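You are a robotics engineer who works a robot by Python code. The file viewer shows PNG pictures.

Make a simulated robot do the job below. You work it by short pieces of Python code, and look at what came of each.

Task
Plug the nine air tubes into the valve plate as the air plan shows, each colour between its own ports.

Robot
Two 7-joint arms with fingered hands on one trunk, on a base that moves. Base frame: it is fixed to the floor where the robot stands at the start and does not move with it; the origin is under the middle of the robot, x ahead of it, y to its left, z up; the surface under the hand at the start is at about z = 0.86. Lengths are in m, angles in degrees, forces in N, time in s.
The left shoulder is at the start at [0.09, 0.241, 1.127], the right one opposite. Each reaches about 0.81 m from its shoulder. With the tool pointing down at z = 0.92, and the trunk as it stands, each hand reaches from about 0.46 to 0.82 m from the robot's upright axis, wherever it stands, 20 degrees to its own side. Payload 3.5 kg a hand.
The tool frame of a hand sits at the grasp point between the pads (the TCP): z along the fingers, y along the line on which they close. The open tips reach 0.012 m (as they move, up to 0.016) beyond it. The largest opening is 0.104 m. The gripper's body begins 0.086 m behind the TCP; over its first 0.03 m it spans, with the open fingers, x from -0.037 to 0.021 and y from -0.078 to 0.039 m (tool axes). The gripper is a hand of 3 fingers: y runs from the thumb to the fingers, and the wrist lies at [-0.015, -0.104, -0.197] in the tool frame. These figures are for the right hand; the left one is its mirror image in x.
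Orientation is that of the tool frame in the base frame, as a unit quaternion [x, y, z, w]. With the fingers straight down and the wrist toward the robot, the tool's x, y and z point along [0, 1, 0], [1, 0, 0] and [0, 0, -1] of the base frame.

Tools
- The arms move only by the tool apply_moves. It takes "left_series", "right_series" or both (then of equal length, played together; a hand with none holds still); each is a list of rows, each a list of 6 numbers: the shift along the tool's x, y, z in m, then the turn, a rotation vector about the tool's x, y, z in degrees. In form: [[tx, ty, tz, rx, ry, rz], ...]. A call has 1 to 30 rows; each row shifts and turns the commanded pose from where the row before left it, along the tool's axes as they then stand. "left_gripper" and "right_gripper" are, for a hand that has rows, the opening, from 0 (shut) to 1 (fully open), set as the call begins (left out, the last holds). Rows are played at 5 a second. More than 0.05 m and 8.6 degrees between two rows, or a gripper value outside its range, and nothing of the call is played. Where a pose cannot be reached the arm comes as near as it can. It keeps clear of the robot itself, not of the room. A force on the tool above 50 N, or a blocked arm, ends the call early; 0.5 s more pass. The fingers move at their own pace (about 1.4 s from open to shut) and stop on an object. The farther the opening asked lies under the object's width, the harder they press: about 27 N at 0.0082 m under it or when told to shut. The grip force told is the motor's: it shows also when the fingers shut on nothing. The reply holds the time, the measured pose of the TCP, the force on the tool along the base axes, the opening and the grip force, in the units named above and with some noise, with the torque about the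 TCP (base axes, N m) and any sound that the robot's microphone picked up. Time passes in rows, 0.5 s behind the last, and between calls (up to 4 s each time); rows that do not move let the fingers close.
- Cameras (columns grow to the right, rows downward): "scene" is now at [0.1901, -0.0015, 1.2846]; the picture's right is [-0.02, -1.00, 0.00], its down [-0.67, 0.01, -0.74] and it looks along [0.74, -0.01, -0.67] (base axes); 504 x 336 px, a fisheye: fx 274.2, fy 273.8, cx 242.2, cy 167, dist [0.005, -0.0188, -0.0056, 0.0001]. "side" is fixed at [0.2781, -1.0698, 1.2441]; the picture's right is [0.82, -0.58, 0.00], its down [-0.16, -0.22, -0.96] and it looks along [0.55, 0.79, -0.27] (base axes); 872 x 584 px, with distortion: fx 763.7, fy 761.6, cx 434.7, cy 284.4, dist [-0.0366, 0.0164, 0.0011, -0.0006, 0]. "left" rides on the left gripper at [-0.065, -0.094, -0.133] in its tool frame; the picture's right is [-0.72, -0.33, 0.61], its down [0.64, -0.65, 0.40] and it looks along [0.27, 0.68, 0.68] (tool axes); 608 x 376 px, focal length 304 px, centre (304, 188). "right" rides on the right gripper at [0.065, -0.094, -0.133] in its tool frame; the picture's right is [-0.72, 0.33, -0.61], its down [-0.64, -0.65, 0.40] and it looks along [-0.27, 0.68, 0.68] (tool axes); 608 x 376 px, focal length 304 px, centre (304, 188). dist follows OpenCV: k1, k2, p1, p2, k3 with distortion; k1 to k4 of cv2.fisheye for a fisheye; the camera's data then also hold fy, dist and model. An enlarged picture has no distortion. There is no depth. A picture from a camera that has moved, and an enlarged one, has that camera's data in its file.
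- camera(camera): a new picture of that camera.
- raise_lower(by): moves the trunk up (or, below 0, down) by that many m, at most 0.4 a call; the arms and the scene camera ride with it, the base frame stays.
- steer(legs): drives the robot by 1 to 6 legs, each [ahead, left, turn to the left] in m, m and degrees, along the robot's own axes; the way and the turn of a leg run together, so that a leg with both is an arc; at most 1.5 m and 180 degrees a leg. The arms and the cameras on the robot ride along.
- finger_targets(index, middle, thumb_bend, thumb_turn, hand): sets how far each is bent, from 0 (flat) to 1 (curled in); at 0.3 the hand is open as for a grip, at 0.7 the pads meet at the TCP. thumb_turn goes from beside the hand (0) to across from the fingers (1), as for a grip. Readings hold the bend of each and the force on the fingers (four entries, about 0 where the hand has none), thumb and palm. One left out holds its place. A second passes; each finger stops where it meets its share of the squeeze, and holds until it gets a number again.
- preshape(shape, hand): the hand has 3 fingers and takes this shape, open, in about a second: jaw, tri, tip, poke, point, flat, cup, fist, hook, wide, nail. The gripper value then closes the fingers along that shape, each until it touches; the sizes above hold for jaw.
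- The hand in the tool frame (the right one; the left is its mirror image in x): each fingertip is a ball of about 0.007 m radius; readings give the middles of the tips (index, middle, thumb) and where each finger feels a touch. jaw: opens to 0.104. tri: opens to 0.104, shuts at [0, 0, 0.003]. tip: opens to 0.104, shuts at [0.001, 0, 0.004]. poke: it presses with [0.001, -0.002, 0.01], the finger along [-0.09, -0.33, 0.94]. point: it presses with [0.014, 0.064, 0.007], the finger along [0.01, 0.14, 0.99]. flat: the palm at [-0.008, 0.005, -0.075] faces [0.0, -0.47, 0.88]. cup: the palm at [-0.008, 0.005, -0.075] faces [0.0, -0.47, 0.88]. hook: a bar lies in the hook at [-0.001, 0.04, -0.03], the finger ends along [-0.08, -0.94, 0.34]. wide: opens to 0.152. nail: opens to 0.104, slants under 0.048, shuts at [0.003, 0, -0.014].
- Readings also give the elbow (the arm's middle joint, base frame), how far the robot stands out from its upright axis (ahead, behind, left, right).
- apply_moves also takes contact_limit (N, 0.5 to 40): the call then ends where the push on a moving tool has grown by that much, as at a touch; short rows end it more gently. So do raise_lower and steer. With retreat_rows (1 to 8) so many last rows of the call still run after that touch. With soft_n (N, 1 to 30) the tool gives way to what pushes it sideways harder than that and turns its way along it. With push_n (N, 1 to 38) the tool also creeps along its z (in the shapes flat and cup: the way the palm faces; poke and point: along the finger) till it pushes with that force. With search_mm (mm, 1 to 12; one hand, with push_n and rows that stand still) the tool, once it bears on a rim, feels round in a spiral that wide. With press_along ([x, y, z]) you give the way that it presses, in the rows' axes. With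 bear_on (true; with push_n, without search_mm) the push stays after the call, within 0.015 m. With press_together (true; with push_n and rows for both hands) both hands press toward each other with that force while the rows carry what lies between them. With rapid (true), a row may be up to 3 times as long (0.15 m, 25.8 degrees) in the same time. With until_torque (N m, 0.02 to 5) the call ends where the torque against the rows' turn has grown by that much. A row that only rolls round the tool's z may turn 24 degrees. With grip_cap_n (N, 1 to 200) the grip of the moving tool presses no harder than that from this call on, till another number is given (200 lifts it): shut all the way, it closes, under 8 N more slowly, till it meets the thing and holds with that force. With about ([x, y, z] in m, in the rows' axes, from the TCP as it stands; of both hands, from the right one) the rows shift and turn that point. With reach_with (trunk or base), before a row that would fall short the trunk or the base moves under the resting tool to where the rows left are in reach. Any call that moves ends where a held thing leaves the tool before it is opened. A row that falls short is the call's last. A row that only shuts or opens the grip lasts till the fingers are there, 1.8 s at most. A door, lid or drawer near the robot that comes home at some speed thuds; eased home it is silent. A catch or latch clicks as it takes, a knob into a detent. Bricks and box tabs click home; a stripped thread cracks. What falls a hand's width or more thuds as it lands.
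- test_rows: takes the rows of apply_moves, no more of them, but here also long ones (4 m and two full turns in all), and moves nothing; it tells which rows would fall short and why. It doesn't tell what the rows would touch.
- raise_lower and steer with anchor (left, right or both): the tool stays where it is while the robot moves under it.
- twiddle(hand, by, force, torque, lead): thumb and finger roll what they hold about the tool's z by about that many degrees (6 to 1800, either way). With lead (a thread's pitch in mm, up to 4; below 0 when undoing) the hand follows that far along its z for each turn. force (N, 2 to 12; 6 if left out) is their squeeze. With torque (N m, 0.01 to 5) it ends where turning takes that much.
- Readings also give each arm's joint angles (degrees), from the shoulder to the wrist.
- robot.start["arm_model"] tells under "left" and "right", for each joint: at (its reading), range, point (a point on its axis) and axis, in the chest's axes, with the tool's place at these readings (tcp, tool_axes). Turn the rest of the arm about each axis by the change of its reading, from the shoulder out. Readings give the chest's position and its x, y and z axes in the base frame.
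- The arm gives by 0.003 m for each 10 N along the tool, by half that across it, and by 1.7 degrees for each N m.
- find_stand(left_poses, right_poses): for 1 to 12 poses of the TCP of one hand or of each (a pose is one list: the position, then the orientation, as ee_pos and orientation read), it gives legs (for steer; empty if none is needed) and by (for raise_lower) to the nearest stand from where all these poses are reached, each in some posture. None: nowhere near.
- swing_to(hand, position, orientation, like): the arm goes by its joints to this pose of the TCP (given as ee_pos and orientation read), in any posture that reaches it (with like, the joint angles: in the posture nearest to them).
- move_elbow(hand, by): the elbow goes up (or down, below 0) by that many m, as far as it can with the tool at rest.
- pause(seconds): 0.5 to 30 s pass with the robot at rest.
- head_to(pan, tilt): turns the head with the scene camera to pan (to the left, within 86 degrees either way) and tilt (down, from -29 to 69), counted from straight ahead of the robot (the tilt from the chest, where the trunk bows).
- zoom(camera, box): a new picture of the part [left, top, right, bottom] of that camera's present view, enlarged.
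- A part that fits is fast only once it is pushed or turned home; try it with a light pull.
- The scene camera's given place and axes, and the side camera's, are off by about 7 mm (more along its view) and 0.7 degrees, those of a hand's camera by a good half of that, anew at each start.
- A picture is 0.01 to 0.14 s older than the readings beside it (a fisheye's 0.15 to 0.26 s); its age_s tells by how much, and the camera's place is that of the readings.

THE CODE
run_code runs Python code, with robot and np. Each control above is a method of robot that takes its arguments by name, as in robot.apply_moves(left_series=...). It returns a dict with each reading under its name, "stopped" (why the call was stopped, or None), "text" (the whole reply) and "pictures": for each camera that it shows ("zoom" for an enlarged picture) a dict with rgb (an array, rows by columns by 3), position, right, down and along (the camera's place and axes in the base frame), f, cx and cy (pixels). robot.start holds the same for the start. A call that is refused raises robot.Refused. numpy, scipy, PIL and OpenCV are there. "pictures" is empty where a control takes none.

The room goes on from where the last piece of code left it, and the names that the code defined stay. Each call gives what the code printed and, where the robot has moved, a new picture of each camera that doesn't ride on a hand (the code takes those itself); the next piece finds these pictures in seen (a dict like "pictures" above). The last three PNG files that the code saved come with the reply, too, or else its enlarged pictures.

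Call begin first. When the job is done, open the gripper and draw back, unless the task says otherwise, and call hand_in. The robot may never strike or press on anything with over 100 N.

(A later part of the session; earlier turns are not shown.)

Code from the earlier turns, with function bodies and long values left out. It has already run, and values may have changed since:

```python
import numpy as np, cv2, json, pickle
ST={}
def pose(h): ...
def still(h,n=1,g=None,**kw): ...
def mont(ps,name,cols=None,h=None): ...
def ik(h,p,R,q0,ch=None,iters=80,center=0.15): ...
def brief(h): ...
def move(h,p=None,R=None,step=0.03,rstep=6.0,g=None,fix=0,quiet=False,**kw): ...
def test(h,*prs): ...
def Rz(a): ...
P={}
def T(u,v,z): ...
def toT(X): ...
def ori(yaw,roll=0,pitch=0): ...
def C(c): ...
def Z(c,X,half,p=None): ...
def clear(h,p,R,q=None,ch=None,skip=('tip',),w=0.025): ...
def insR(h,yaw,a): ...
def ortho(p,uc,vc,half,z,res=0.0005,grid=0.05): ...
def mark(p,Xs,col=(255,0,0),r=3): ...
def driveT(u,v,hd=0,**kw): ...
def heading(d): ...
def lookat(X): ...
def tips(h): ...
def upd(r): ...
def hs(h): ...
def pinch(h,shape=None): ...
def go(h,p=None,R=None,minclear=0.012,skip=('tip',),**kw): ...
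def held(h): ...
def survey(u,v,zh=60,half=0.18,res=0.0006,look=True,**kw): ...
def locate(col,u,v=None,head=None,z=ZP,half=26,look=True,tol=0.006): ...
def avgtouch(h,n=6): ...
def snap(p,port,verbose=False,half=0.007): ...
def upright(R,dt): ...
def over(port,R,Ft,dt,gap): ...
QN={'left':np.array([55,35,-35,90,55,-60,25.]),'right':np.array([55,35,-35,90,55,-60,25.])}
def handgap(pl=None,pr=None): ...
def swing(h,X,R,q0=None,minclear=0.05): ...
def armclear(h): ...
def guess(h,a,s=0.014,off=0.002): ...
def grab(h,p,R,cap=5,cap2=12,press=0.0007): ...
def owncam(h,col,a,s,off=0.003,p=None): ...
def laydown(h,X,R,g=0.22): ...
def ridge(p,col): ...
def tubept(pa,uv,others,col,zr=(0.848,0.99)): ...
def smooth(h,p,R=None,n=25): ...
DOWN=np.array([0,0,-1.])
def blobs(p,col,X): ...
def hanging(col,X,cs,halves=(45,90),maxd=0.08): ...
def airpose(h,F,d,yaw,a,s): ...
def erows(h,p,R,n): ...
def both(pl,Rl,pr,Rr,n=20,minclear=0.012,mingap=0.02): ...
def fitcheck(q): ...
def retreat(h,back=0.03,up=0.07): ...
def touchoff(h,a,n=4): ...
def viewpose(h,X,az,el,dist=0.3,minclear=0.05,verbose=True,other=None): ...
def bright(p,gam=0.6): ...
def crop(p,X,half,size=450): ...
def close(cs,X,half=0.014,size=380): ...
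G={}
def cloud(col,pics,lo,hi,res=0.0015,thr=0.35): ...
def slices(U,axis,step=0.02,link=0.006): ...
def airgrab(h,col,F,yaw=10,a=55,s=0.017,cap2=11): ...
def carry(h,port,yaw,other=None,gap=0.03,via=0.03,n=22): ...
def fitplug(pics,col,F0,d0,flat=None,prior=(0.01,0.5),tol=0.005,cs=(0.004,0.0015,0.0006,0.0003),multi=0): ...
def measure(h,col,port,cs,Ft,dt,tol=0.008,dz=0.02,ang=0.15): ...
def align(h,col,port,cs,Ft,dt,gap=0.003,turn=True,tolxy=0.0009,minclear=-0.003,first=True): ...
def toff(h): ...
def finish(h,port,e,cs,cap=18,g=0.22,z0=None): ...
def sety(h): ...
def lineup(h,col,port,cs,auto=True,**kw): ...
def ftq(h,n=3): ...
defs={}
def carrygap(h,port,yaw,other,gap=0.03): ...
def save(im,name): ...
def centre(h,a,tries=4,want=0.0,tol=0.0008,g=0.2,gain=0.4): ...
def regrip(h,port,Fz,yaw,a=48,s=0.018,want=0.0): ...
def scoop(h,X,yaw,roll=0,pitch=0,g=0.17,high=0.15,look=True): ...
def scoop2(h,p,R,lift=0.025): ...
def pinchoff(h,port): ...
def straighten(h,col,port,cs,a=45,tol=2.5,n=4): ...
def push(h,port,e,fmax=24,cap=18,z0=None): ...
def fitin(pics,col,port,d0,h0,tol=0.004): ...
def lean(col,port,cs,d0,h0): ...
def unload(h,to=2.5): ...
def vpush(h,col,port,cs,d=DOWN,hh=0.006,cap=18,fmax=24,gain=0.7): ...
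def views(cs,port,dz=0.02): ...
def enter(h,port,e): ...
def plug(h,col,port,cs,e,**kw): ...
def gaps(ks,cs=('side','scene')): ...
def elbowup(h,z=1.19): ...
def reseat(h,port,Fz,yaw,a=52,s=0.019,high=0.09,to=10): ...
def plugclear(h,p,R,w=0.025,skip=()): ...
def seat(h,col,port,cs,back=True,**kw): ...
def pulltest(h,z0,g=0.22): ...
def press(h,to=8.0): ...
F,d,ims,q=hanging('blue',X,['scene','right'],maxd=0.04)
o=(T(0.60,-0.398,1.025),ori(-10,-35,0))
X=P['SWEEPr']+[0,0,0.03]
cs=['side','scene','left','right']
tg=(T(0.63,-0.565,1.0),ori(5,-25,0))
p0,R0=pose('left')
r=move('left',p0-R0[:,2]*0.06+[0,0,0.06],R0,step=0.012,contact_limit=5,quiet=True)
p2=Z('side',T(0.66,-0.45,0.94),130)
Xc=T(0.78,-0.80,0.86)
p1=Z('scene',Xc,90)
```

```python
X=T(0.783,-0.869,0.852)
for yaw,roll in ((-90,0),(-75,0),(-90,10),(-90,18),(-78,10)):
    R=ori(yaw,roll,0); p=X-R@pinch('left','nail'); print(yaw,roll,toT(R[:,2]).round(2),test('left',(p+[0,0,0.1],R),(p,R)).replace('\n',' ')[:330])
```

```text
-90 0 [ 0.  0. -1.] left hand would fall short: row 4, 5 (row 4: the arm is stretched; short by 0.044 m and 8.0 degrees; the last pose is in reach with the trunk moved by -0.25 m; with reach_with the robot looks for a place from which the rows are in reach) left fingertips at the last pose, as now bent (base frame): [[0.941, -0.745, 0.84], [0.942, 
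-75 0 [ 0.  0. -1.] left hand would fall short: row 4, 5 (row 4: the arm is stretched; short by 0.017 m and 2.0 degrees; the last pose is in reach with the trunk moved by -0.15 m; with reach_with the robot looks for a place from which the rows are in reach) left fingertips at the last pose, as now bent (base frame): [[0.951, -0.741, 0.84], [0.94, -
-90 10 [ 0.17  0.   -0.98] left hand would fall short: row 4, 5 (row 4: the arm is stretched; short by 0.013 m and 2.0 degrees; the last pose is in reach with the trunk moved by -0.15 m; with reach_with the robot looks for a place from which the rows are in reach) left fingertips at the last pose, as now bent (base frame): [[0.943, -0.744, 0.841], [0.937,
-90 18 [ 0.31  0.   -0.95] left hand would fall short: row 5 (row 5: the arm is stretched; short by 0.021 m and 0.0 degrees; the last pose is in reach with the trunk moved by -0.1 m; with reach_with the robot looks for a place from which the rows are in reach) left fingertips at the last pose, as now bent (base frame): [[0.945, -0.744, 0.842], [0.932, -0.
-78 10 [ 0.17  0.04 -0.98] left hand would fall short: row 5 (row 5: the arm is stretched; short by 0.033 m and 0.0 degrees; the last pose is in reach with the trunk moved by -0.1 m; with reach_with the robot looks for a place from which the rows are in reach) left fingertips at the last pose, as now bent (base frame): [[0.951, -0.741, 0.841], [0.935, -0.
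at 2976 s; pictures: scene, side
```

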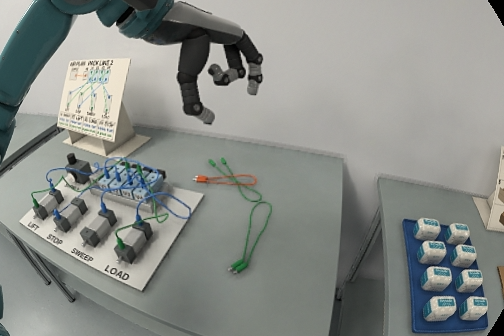

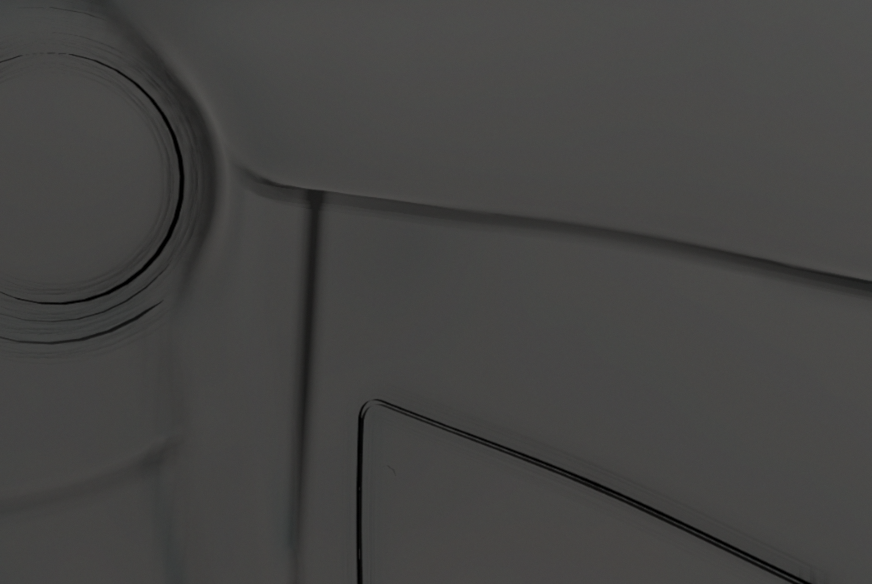

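```python
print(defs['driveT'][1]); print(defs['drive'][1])
driveT(0.09,-0.90,-30); print(toT(pose('left')[0]),toT(pose('right')[0]))
lookat(X); p1=Z('scene',X,30)
p,R=scoop('left',X,-88,g=0.17,high=0.12); print(toT(ST['left_elbow']))
pl=Z('left',X+[0,0,0.01],60)
mont([mark(Z('scene',X+[0,0,0.01],18),[X],r=2),mark(pl,[X],r=3)],'a.png',h=400)
```

```text
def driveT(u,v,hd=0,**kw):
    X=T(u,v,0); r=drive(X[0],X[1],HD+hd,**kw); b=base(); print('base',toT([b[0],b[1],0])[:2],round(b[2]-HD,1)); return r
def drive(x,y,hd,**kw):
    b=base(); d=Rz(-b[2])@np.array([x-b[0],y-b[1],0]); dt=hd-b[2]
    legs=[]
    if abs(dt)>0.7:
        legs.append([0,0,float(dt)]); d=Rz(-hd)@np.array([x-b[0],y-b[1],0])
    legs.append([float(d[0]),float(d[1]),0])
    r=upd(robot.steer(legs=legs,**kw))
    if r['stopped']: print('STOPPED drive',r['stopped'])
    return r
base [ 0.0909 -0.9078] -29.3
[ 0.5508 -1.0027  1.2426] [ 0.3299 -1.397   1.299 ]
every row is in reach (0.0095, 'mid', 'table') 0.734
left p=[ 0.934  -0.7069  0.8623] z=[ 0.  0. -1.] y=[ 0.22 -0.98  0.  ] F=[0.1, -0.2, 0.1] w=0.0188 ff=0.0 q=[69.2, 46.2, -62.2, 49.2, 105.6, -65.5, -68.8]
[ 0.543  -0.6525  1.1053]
at 2986 s; pictures: scene, side, a.png
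```

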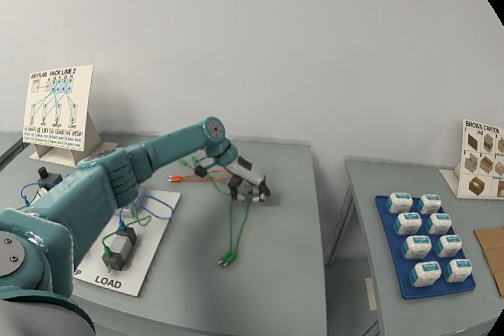

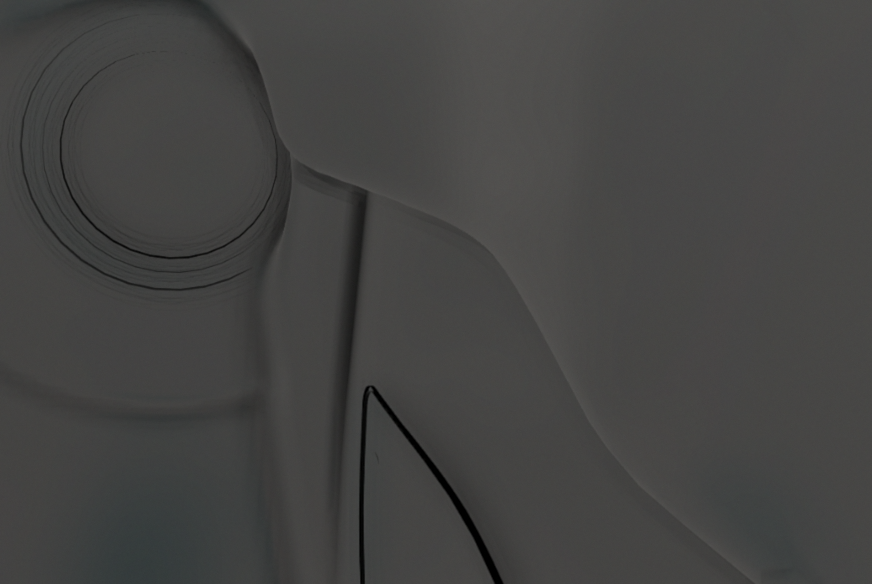

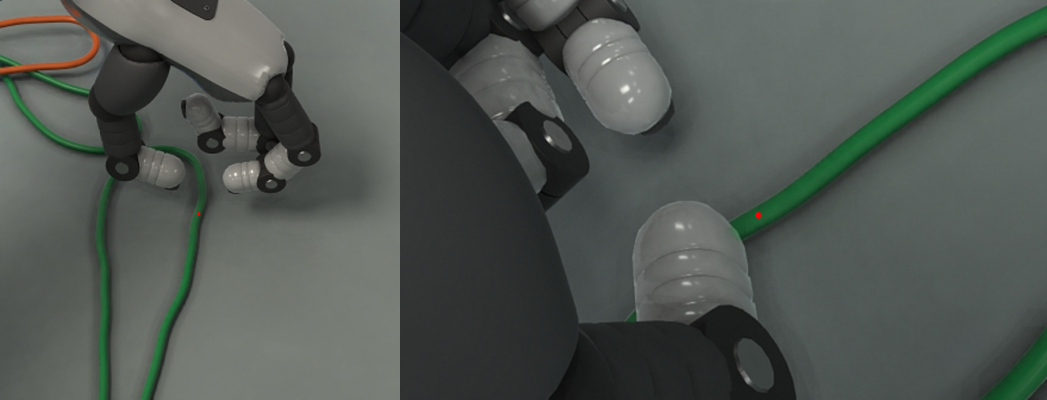

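```python
ims=scoop2('left',p,R,lift=0.025); mont(ims[2:],'b.png',h=300)
smooth('left',T(0.72,-0.87,0.98),R,n=16); ims=[Z('scene',T(0.70,-0.86,0.92),70)]
mont(ims,'a.png',h=500)
```

```text
down True [0.8566 0.8582]
t=2994.0 w=0.0 ff=4.4 F=[-0.11, -0.48, 2.75] ffs=[2.3, 0.1, 0.0] tips=[-0.0036, 0.0041, -0.0129],[-0.0027, -0.0092, -0.0141] touch=[[-0.007, 0.0075, -0.006], None, None]
at 3000 s; pictures: scene, side, b.png, a.png
```

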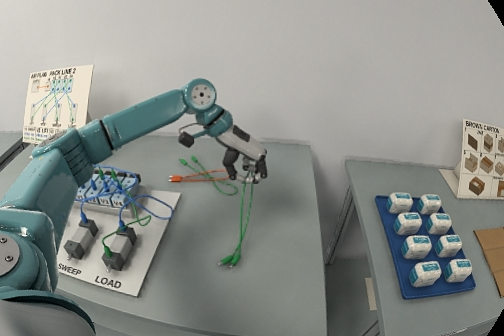

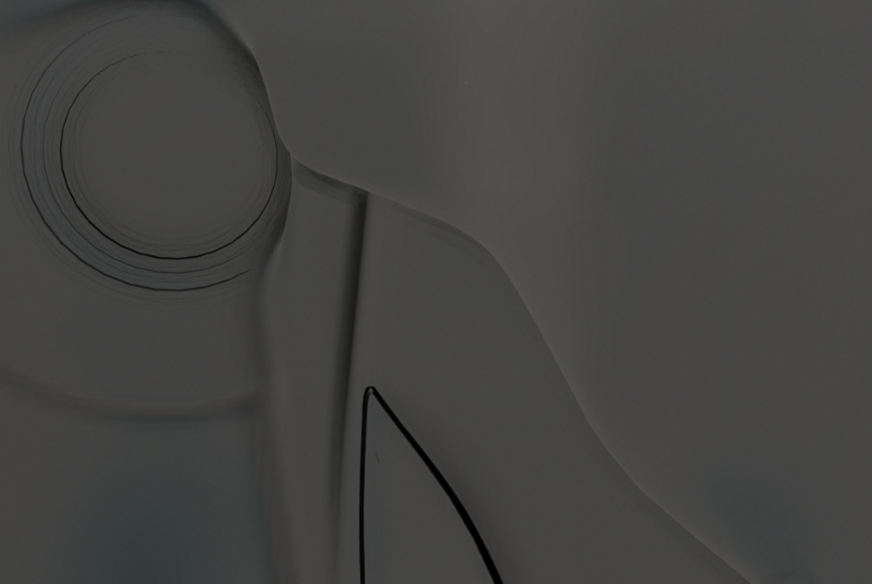

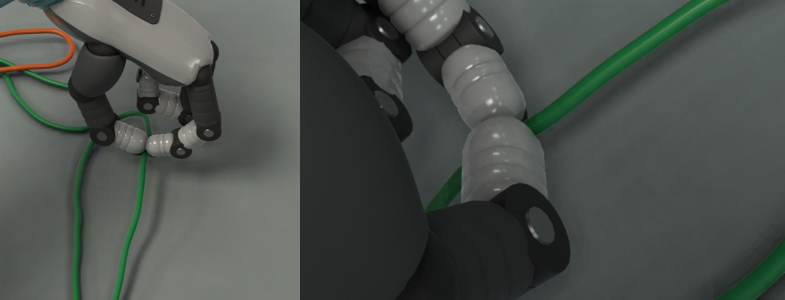

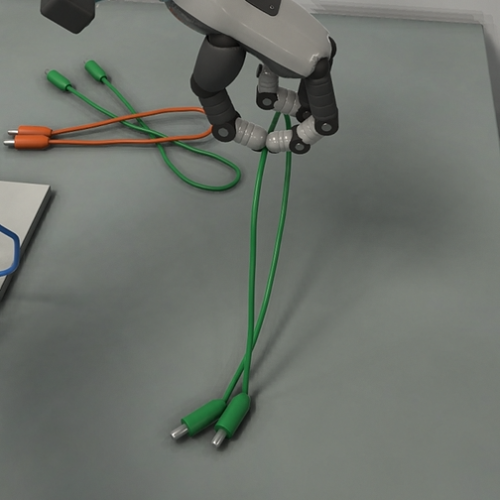

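```python
smooth('left',T(0.65,-0.88,1.15),ori(-88,0,0),n=16)
smooth('left',T(0.62,-0.98,1.33),ori(-100,0,-10),n=20); print(brief('left'))
driveT(0.10,-0.47); print(toT(pose('left')[0]),toT(pose('right')[0]),brief('left'))
for tg in [(T(0.68,-0.53,1.33),ori(-85,10,-10)),(T(0.705,-0.505,1.17),ori(-85,10,-15))]: print(test('left',tg).split('\n')[0][:80])
lookat(T(0.62,-0.4,1.1)); save(C('scene'),'a.png')
```

```text
left p=[ 0.7915 -0.8481  1.3306] z=[ 0.01 -0.17 -0.99] y=[ 0.02 -0.99  0.17] F=[0.1, 0.2, -0.3] w=0.0 ff=9.6 q=[114.2, 37.3, -50.5, 69.1, 110.6, -98.9, -22.0]
base [ 0.0957 -0.4572] -0.2
[ 0.5972 -0.2614  1.3307] [ 0.5503 -0.7671  1.2991] left p=[ 0.6354 -0.1456  1.3307] z=[ 0.09 -0.15 -0.98] y=[ 0.49 -0.85  0.18] F=[0.0, -0.3, -0.9] w=0.0 ff=9.6 q=[114.2, 37.1, -50.4, 68.6, 110.8, -99.1, -22.3]
left hand would fall short: row 3 (row 3: the arm is stretched; short by 0.033 m
every row is in reach
at 3015 s; pictures: scene, side, a.png
```

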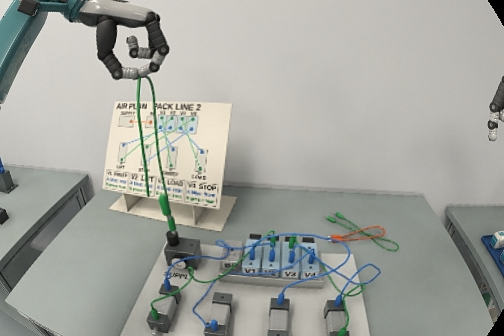

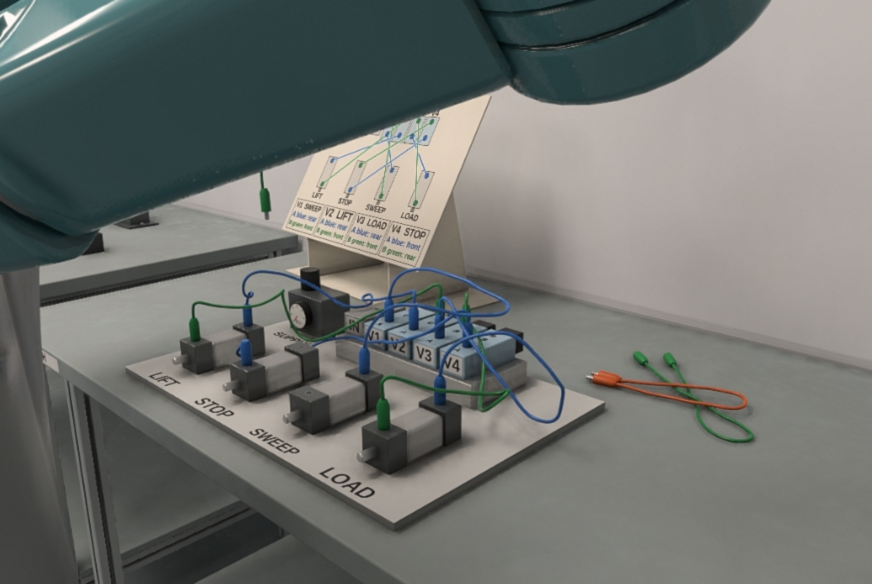

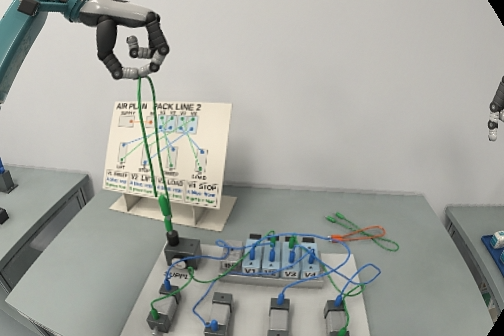

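```python
smooth('left',T(0.62,-0.47,1.325),ori(-75,0,-15),n=22); print(brief('left'))
go('right',T(0.62,-0.62,1.12),insR('right',15,50),g=0.33,quiet=True); elbowup('right',1.22)
upd(robot.pause(seconds=20))
X=T(0.64,-0.46,1.04); lookat(X)
mont([Z('scene',X+[0,0,0.04],80),C('right')],'a.png',h=450)
F,d,ims,q=hanging('green',X,['scene','right'],maxd=0.05); mont(ims,'b.png')
p_,R_,nv=airpose('right',F,DOWN,15,50,0.017); print(handgap(pr=(p_,R_)))
```

```text
left p=[ 0.6983 -0.3451  1.3242] z=[ 0.11 -0.23 -0.97] y=[ 0.43 -0.87  0.25] F=[-0.1, 0.1, 0.1] w=0.0 ff=9.9 q=[114.7, 13.4, -55.5, 61.7, 104.8, -82.2, -16.4]
hanging [ 0.6364 -0.4664  1.0536] [-0. -0. -1.] [(212, 0.96), (153, 0.92)]
0.108
at 3047 s; pictures: scene, side, a.png, b.png
```

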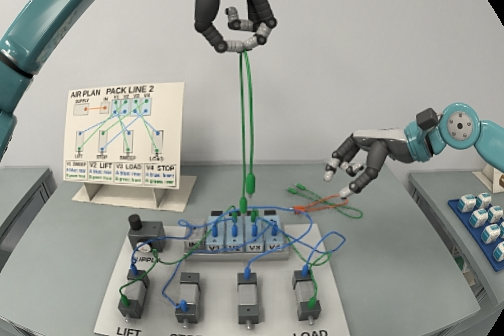

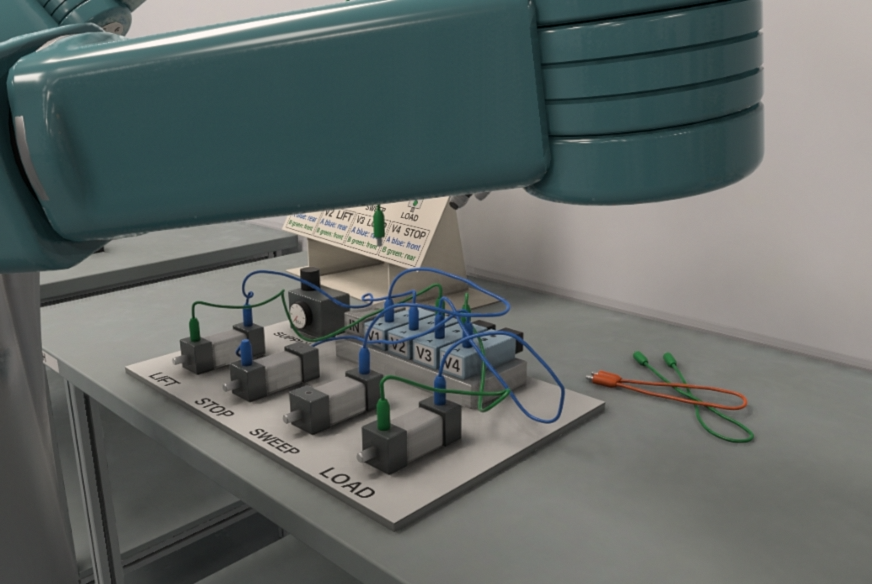

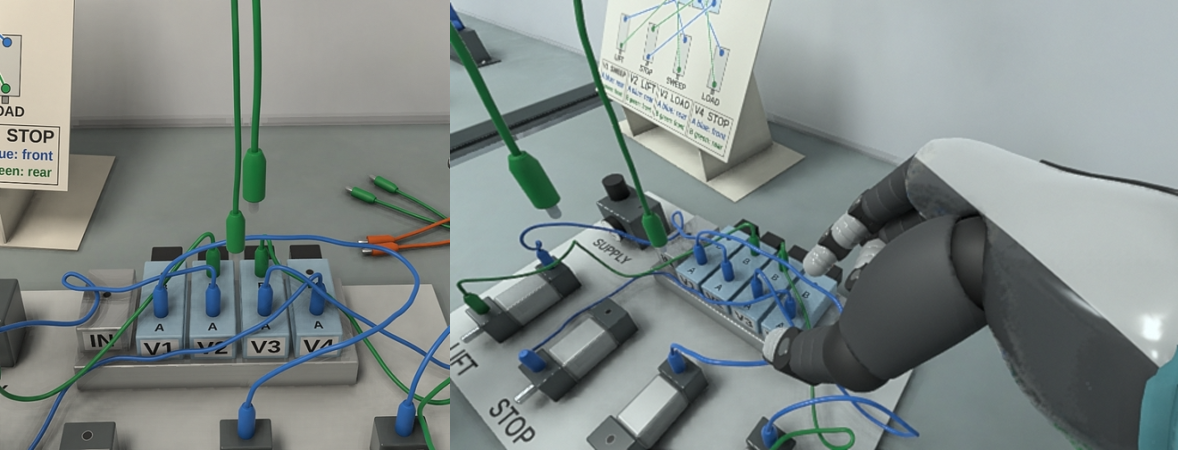

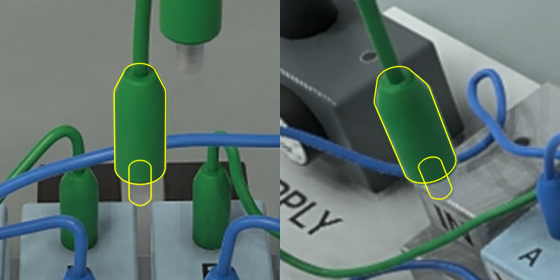

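```python
ims=airgrab('right','green',F,yaw=15,a=50,cap2=7.9)
print([round(touchoff('right',50,4)*1000,1) for i in range(2)]); sety('right'); mont(ims,'b.png',h=300)
o=(T(0.715,-0.495,1.155),ori(-85,5,-20))
print(carrygap('right','V4B',15,o,-0.011),carrygap('right','V4B',15,o,0.03),test('left',o).split('\n')[0][:60])
Ft,dt=G['right']; R=Rz(15-heading(pose('right')[1][:,1]))@upright(pose('right')[1],dt)
print(plugclear('right',over('V4B',R,Ft,dt,-0.011),R,w=0.012),test('right',(over('V4B',R,Ft,dt,0.09),R),(over('V4B',R,Ft,dt,-0.015),R)).split('\n')[0][:60])
```

```text
air off 1.2 [(260, 0.78)]
air off -0.9 [(260, 0.8)]
air off -1.1 [(260, 0.81)]
air off 1.8 [(260, 0.77)]
touch off -0.0; t=3061.7 w=0.0036 ff=8.0 F=[-0.19, 0.07, 0.01] ffs=[9.3, 0.0, 9.3] tips=[0.0014, 0.0081, 0.0047],[0.0, -0.015, 0.0037] touch=[[0.001, 0.0042, 0.0053], None, [0.0003, -0.0076, 0.0032]]
[-0.4, 0.4]
(0.094, 0.213) (0.077, 0.174) every row is in reach
(0.0219, 'thumb', 'V4A') every row is in reach
at 3064 s; pictures: scene, side, b.png
```

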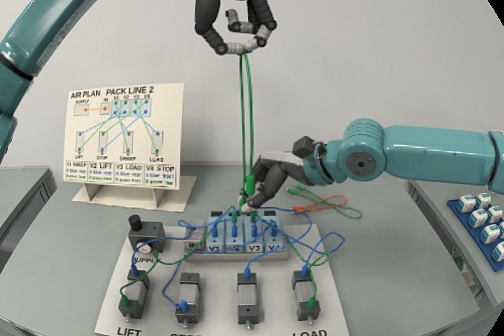

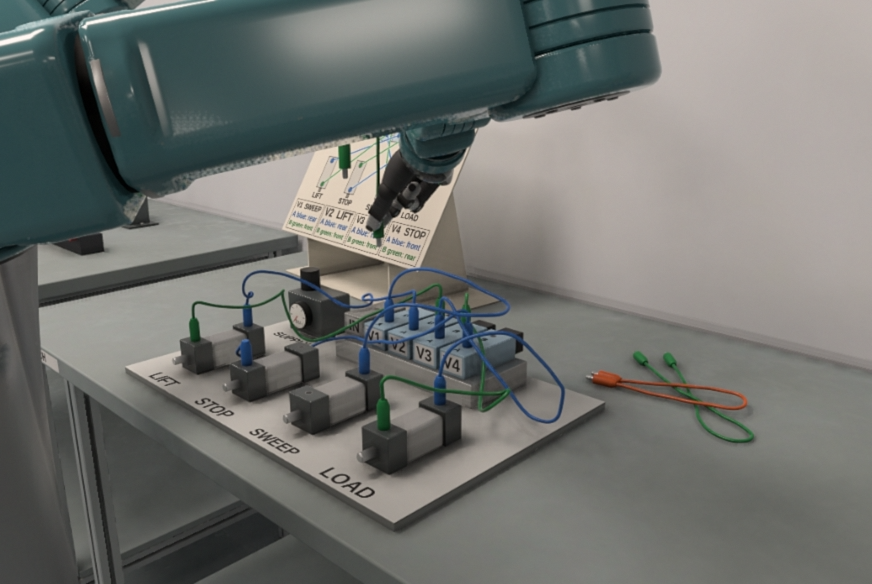

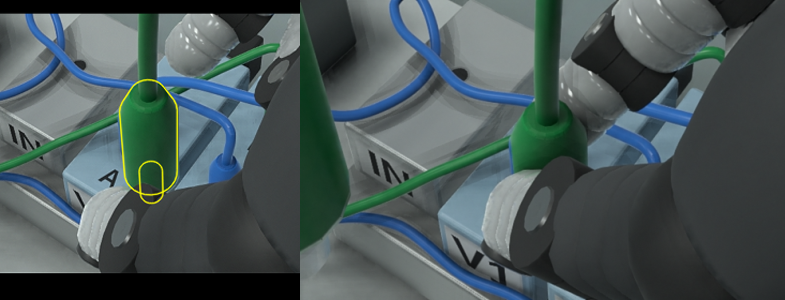

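```python
o=(T(0.725,-0.495,1.16),ori(-85,5,-20))
both(T(0.70,-0.495,1.26),ori(-85,5,-20),over('V4B',R,Ft,dt,0.10)+T(0.005,0,0),R,n=20)
both(*o,over('V4B',R,Ft,dt,0.022)+T(0.002,0,0),R,n=18); elbowup('right',1.2)
still('right',3); print(toT(ST['right_elbow']),touchoff('right',50,4),hs('right'))
X=P['V4B']+[0,0,0.03]; lookat(X)
mont([Z('scene',X,22),Z('left',X,60),Z('side',X,40)],'a.png',h=380)
cs=['side','scene','right']
lineup('right','green','V4B',cs,auto=False)
print(G['e'],touchoff('right',50,3),hs('right'))
```

```text
[ 0.4485 -0.8036  1.1975] -0.0005778462626547771 t=3075.9 w=0.0027 ff=7.7 F=[-0.1, 0.21, -0.08] ffs=[8.9, 0.0, 8.8] tips=[0.0014, 0.0081, 0.0047],[-0.0003, -0.013, 0.004] touch=[[0.0003, 0.0047, 0.0051], None, [-0.0002, -0.0084, 0.0028]]
a=47 ytilt=-3 s=18.1 off=0.1 offy=-1.4 | tilt=4.0 tip [ 1.2 -3.2 20.5] [(188, 0.73), (181, 0.62), (172, 0.66)] [(1, [-0.0, -0.0]), (1, [-0.3, 0.3]), (1, [-1.1, 0.4])]
a=44 ytilt=-1 s=18.3 off=1.9 offy=-0.7 | tilt=3.5 tip [0.6 2.4 4.3] [(177, 0.68), (155, 0.1), (159, 0.53)] [(1, [-0.0, -0.0]), (1, [-0.6, 0.5]), None]
a=49 ytilt=-2 s=17.6 off=-0.5 offy=-2.5 | tilt=2.1 tip [-2.  -0.3  4.5] [(176, 0.7), (160, 0.45), (161, 0.57)] [(1, [-0.0, -0.0]), (1, [-1.1, 0.5]), None]
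a=46 ytilt=-3 s=18.3 off=-0.2 offy=-3.1 | tilt=1.0 tip [-1.5 -1.8  3.2] [(171, 0.71), (157, 0.38), (162, 0.56)] [(1, [-0.0, -0.0]), (1, [-1.1, 0.6]), None]
a=45 ytilt=-1 s=17.2 off=1.4 offy=-3.2 | tilt=2.8 tip [ 1.2 -0.   3.2] [(173, 0.71), (162, 0.38), (159, 0.55)] [(1, [-0.0, -0.0]), (1, [-0.8, 0.5]), None]
[-0.0012 -0.0002 -0.0032] -0.0011038724924199062 t=3081.8 w=0.0018 ff=8.3 F=[-0.66, -0.15, -0.05] ffs=[9.2, 0.1, 9.3] tips=[0.0013, 0.0082, 0.0048],[0.0003, -0.0145, 0.0044] touch=[[0.0008, 0.0038, 0.0058], None, [0.0004, -0.0079, 0.004]]
at 3082 s; pictures: scene, side, a.png, b.png
```

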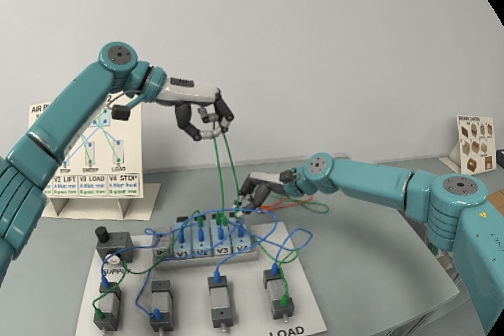

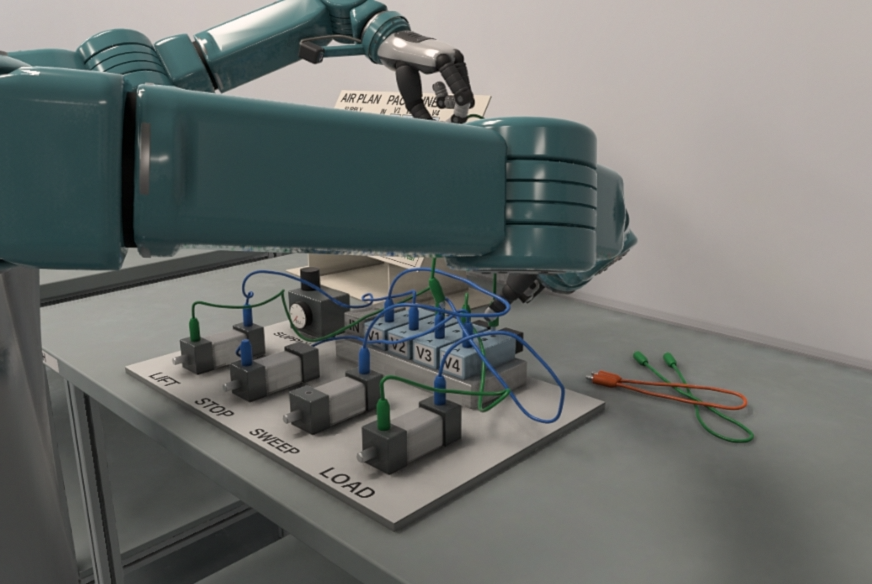

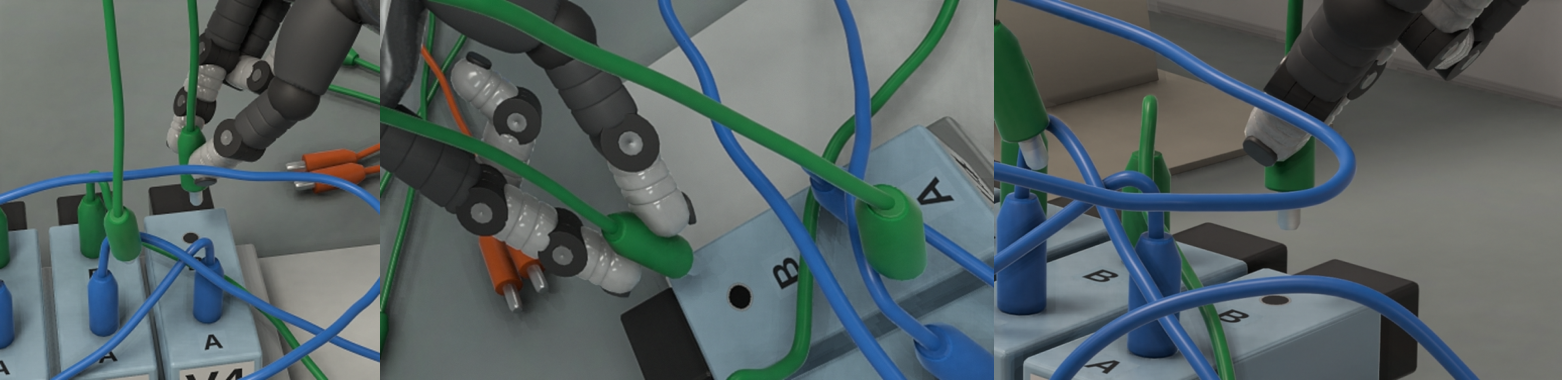

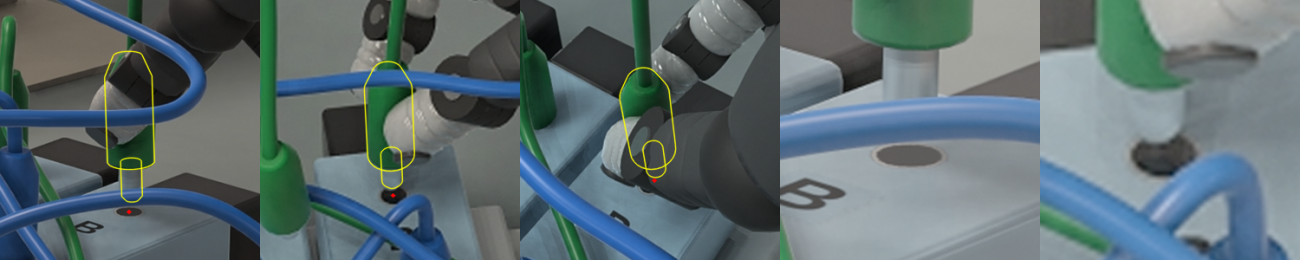

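```python
cs=['side','scene','left','right']
plug('right','green','V4B',cs,T(-0.0006,-0.0005,-0.0032))
```

```text
enter [-0.   0.1  0.1] -0.6:-0.0(0.2,-0.1) -0.2:0.0(0.1,-0.0) 1.1:0.1(-0.1,-0.5) 1.5:0.5(-0.3,-0.6) 1.6:1.3(-0.4,-0.4) 1.9:1.8(-0.1,-0.4) 3.7:2.5(-0.1,-0.2) 4.2:3.4(-0.0,-0.5)
vpush h8.8(2,1)>4.2(0.2,-0.8)[1] h8.9(1,0)>5.6(-0.3,-0.4)[1] h7.5(0,0)>6.5(-0.5,-0.6)[-1] h3.9(-4,-3)>6.0(0.9,0.1)[1] h6.3(2,0)>8.2(0.4,0.0)[-0] h6.1(2,1)>9.6(-0.3,-0.4)[1] h4.4(-5,-0)>9.7(0.8,-0.0)[-0] h3.2(-2,-2)>11.8(0.9,-0.1)[-1] h2.2(-1,-2)>9.1(1.0,0.8)[-2] SNAP
pull 11.6:5.8 12.5:2.9 12.2:1.2 11.9:-0.1 10.5:-0.3 8.6:-3.0 HOLDS
press -0.1 0.1 2.6 5.7 6.2 7.7 8.6 9.9 11.4 13.8
at 3130 s; pictures: scene, side, a.png
```

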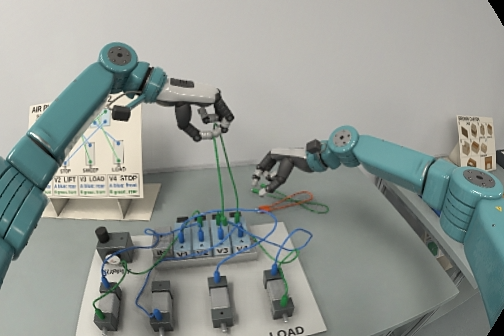

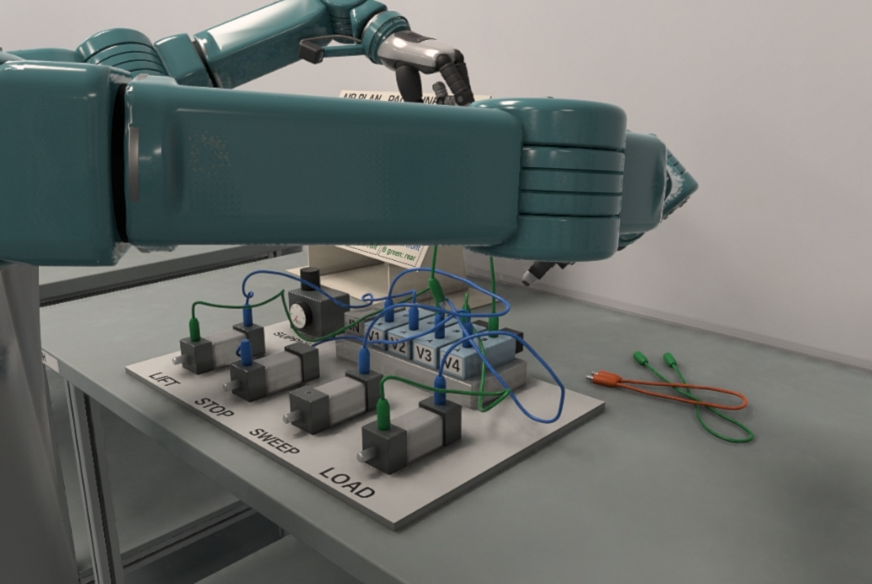

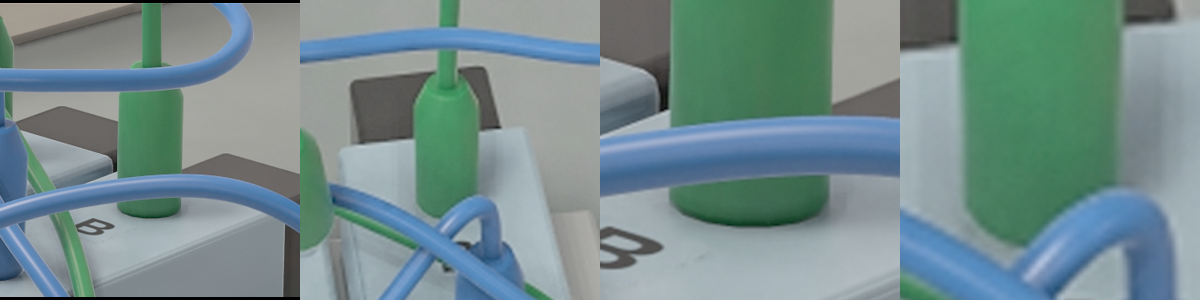

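```python
p0,R0=pose('right'); go('right',T(0.66,-0.69,1.10),insR('right',20,50),g=0.33,quiet=True); elbowup('right',1.24)
smooth('left',T(0.72,-0.515,1.178),ori(-85,5,-20),n=10); print(brief('left'))
smooth('left',T(0.695,-0.52,1.172),ori(-90,5,-20),n=10); print(brief('left'))
upd(robot.pause(seconds=12))
X=T(0.66,-0.525,0.98); lookat(X)
p1=Z('scene',X,50); p2=Z('side',X,90); p3=C('left')
mont([p1,p2,p3],'a.png',h=450)
U=cloud('blue',[p1,p2,p3],(0.59,-0.63,0.945),(0.73,-0.42,1.03),res=0.002,thr=0.2); slices(U,1,0.02)
F,d,ims,q=hanging('green',X,['scene','right'],maxd=0.04); mont(ims,'b.png')
```

```text
left p=[ 0.8038 -0.372   1.1782] z=[ 0.17 -0.3  -0.94] y=[ 0.23 -0.91  0.34] F=[-0.5, -0.1, -0.7] w=0.0 ff=9.9 q=[100.4, -1.5, -51.3, 31.9, 101.4, -75.4, -56.4]
left p=[ 0.779  -0.3811  1.1736] z=[ 0.15 -0.32 -0.93] y=[ 0.15 -0.93  0.35] F=[0.3, -0.3, 0.0] w=0.0 ff=9.8 q=[97.4, 2.4, -53.4, 42.8, 104.9, -75.4, -54.1]
0.627 -0.620 0.976(2) ; 0.642 -0.620 0.947(4)
0.689 -0.600 0.996(2) ; 0.705 -0.600 0.984(6) ; 0.609 -0.600 0.958(6) ; 0.629 -0.600 0.962(4) ; 0.652 -0.600 0.987(2) ; 0.664 -0.600 0.963(4) ; 0.658 -0.600 1.013(0)
0.709 -0.580 0.990(6) ; 0.618 -0.580 1.006(2) ; 0.630 -0.580 0.991(4) ; 0.611 -0.580 0.990(2) ; 0.619 -0.580 0.982(2)
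0.609 -0.560 0.998(2) ; 0.708 -0.560 0.995(4) ; 0.683 -0.560 0.946(2)
0.600 -0.540 0.997(4) ; 0.699 -0.540 0.953(24) ; 0.709 -0.540 0.999(4)
0.599 -0.520 0.988(6) ; 0.709 -0.520 1.001(0)
hanging [ 0.6661 -0.5174  0.9802] [-0.  0. -1.] [(260, 0.47), (126, 0.9)]
at 3149 s; pictures: scene, side, a.png, b.png
```

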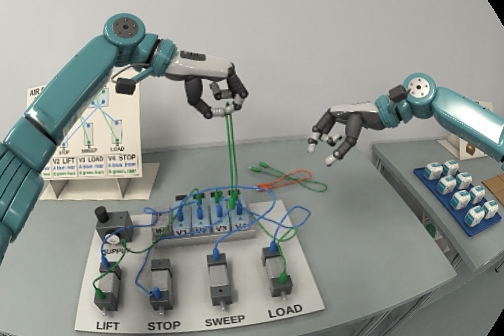

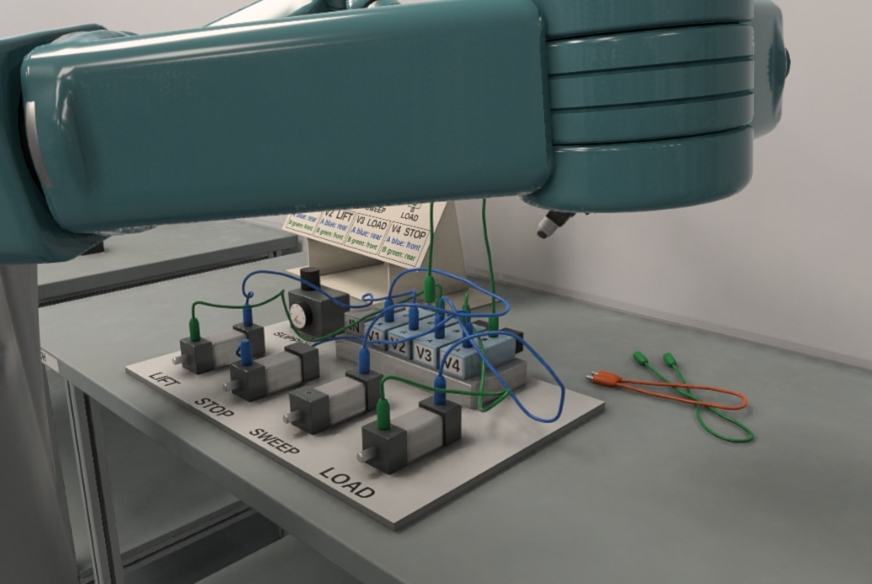

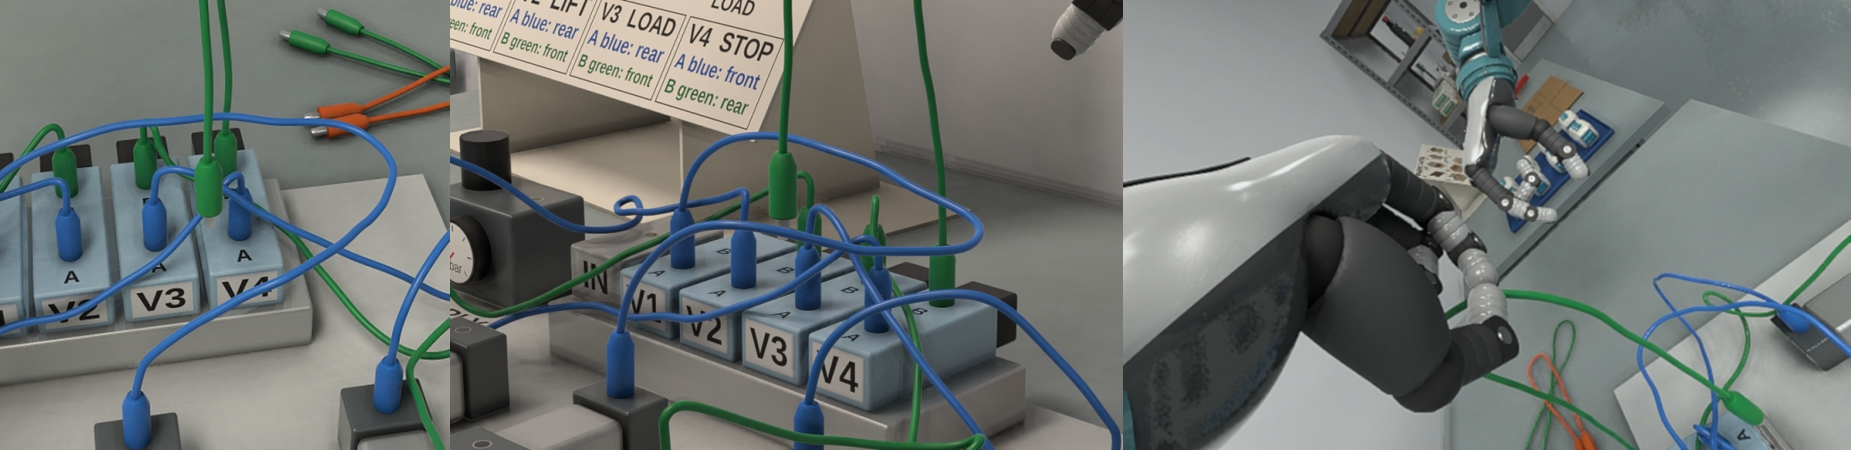

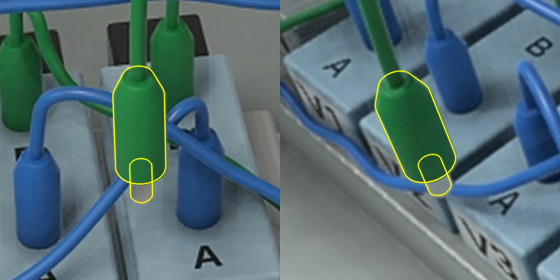

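```python
src=defs['airgrab'][1].replace("s=0.017,cap2=11)","s=0.017,cap2=7.9,g=0.33,far=0.06)").replace("go(h,p-nv*0.06,R,g=0.33,quiet=True)","go(h,p-nv*far+[0,0,0.03],R,g=g,quiet=True)").replace("(off-bias)*0.9","(off-bias)*0.6").replace("nudge(h,nv*(off-bias)*0.6,3)","nudge(h,nv*(off-bias)*0.6,4)")
open('lib40.py','w').write(src); exec(src)
p_,R_,nv=airpose('right',F,DOWN,5,50,0.017); print(handgap(pr=(p_,R_)))
ims=airgrab('right','green',F,yaw=5,a=50,g=0.28,far=0.045)
print([round(touchoff('right',50,4)*1000,1) for i in range(2)]); sety('right'); mont(ims+[Z('scene',F,30)],'b.png',h=300)
for o in [(T(0.665,-0.40,1.04),ori(-60,-25,-25)),(T(0.67,-0.41,1.05),ori(-70,-25,-25))]:
    print(carrygap('right','STOPr',20,o,-0.011),carrygap('right','STOPr',20,o,0.03),np.linalg.norm(o[0]-P['V4B']-[0,0,0.03]))
```

```text
0.087
air off 0.5 [(260, 0.78)]
touch off -0.5; t=3160.1 w=0.0051 ff=8.0 F=[-0.19, 0.05, 0.0] ffs=[8.0, 0.0, 8.1] tips=[0.0018, 0.009, 0.0054],[0.0012, -0.0137, 0.003] touch=[[0.0009, 0.0041, 0.0036], None, [0.0019, -0.0077, 0.0037]]
[-1.7, -1.1]
(0.017, 0.134) (-0.014, 0.104) 0.1879946620047615
(0.025, 0.148) (-0.005, 0.118) 0.18351303221166776
at 3163 s; pictures: scene, side, b.png
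```

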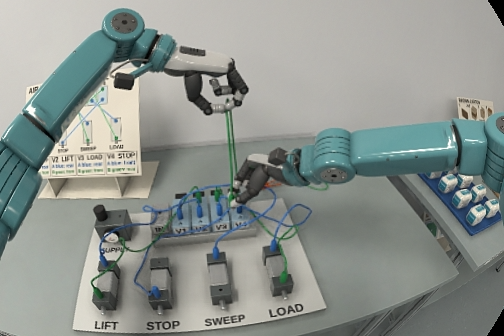

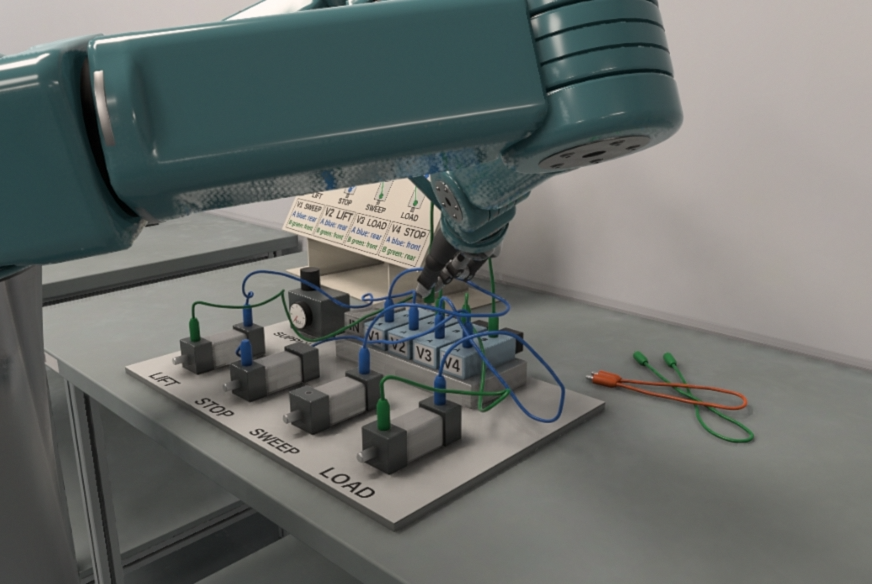

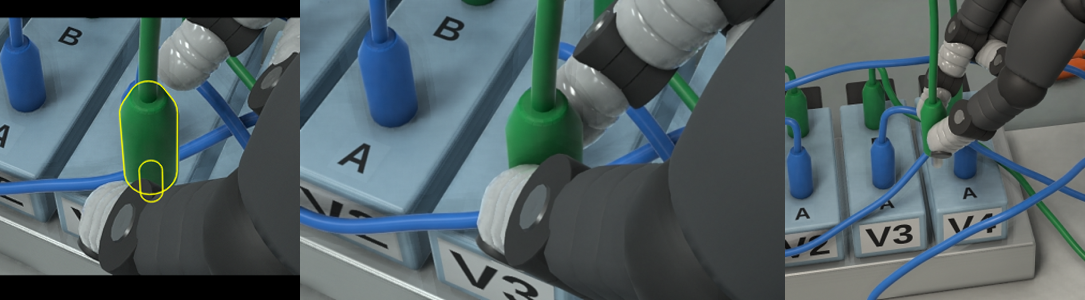

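```python
def findcrane(port,yaw,anchor,Ls,Ll,yaws,box,h='right'):
    Ft,dt=G[h]; R=Rz(yaw-heading(pose(h)[1][:,1]))@upright(pose(h)[1],dt); out=[]; top=P[port]+[0,0,0.03]; an=P[anchor]+[0,0,0.03]
    for u in np.arange(box[0],box[1],0.015):
      for v in np.arange(box[2],box[3],0.015):
        for z in np.arange(1.0,1.12,0.015):
            X=T(u,v,z)
            if np.linalg.norm(X+[0,0,0.009]-top)>Ls or np.linalg.norm(X+[0,0,0.009]-an)>Ll: continue
            for y in yaws:
              for ro,pi in ((0,-25),(-25,-25),(-25,0),(-40,-10)):
                o=(X,ori(y,ro,pi)); g=min(handgap(o,(over(port,R,Ft,dt,gp),R)) for gp in (0.035,)); out.append((g,round(u,3),round(v,3),round(z,3),y,ro,pi))
    out.sort(reverse=True); res=[]
    for c in out[:60]:
        o=(T(*c[1:4]),ori(*c[4:])); q,e,m=ik('left',*o,QN['left'],iters=40)
        if e<0.002 and m>8 and clear('left',*o,q)[0]>0.04: res.append(c)
        if len(res)>5: break
    return res
print(findcrane('STOPr',20,'V4B',0.148,0.228,(-90,-60),(0.6,0.73,-0.42,-0.3)))
```

```text
[(0.061, np.float64(0.72), np.float64(-0.33), np.float64(1.0), -60, -25, -25), (0.058, np.float64(0.72), np.float64(-0.33), np.float64(1.0), -60, 0, -25), (0.054, np.float64(0.72), np.float64(-0.345), np.float64(1.0), -60, -25, -25), (0.053, np.float64(0.705), np.float64(-0.33), np.float64(1.015), -60, -25, 0), (0.053, np.float64(0.705), np.float64(-0.33), np.float64(1.0), -60, -25, 0), (0.052, np.float64(0.72), np.float64(-0.345), np.float64(1.0), -60, 0, -25)]
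at 3163 s; pictures: none, as the robot has not moved
```

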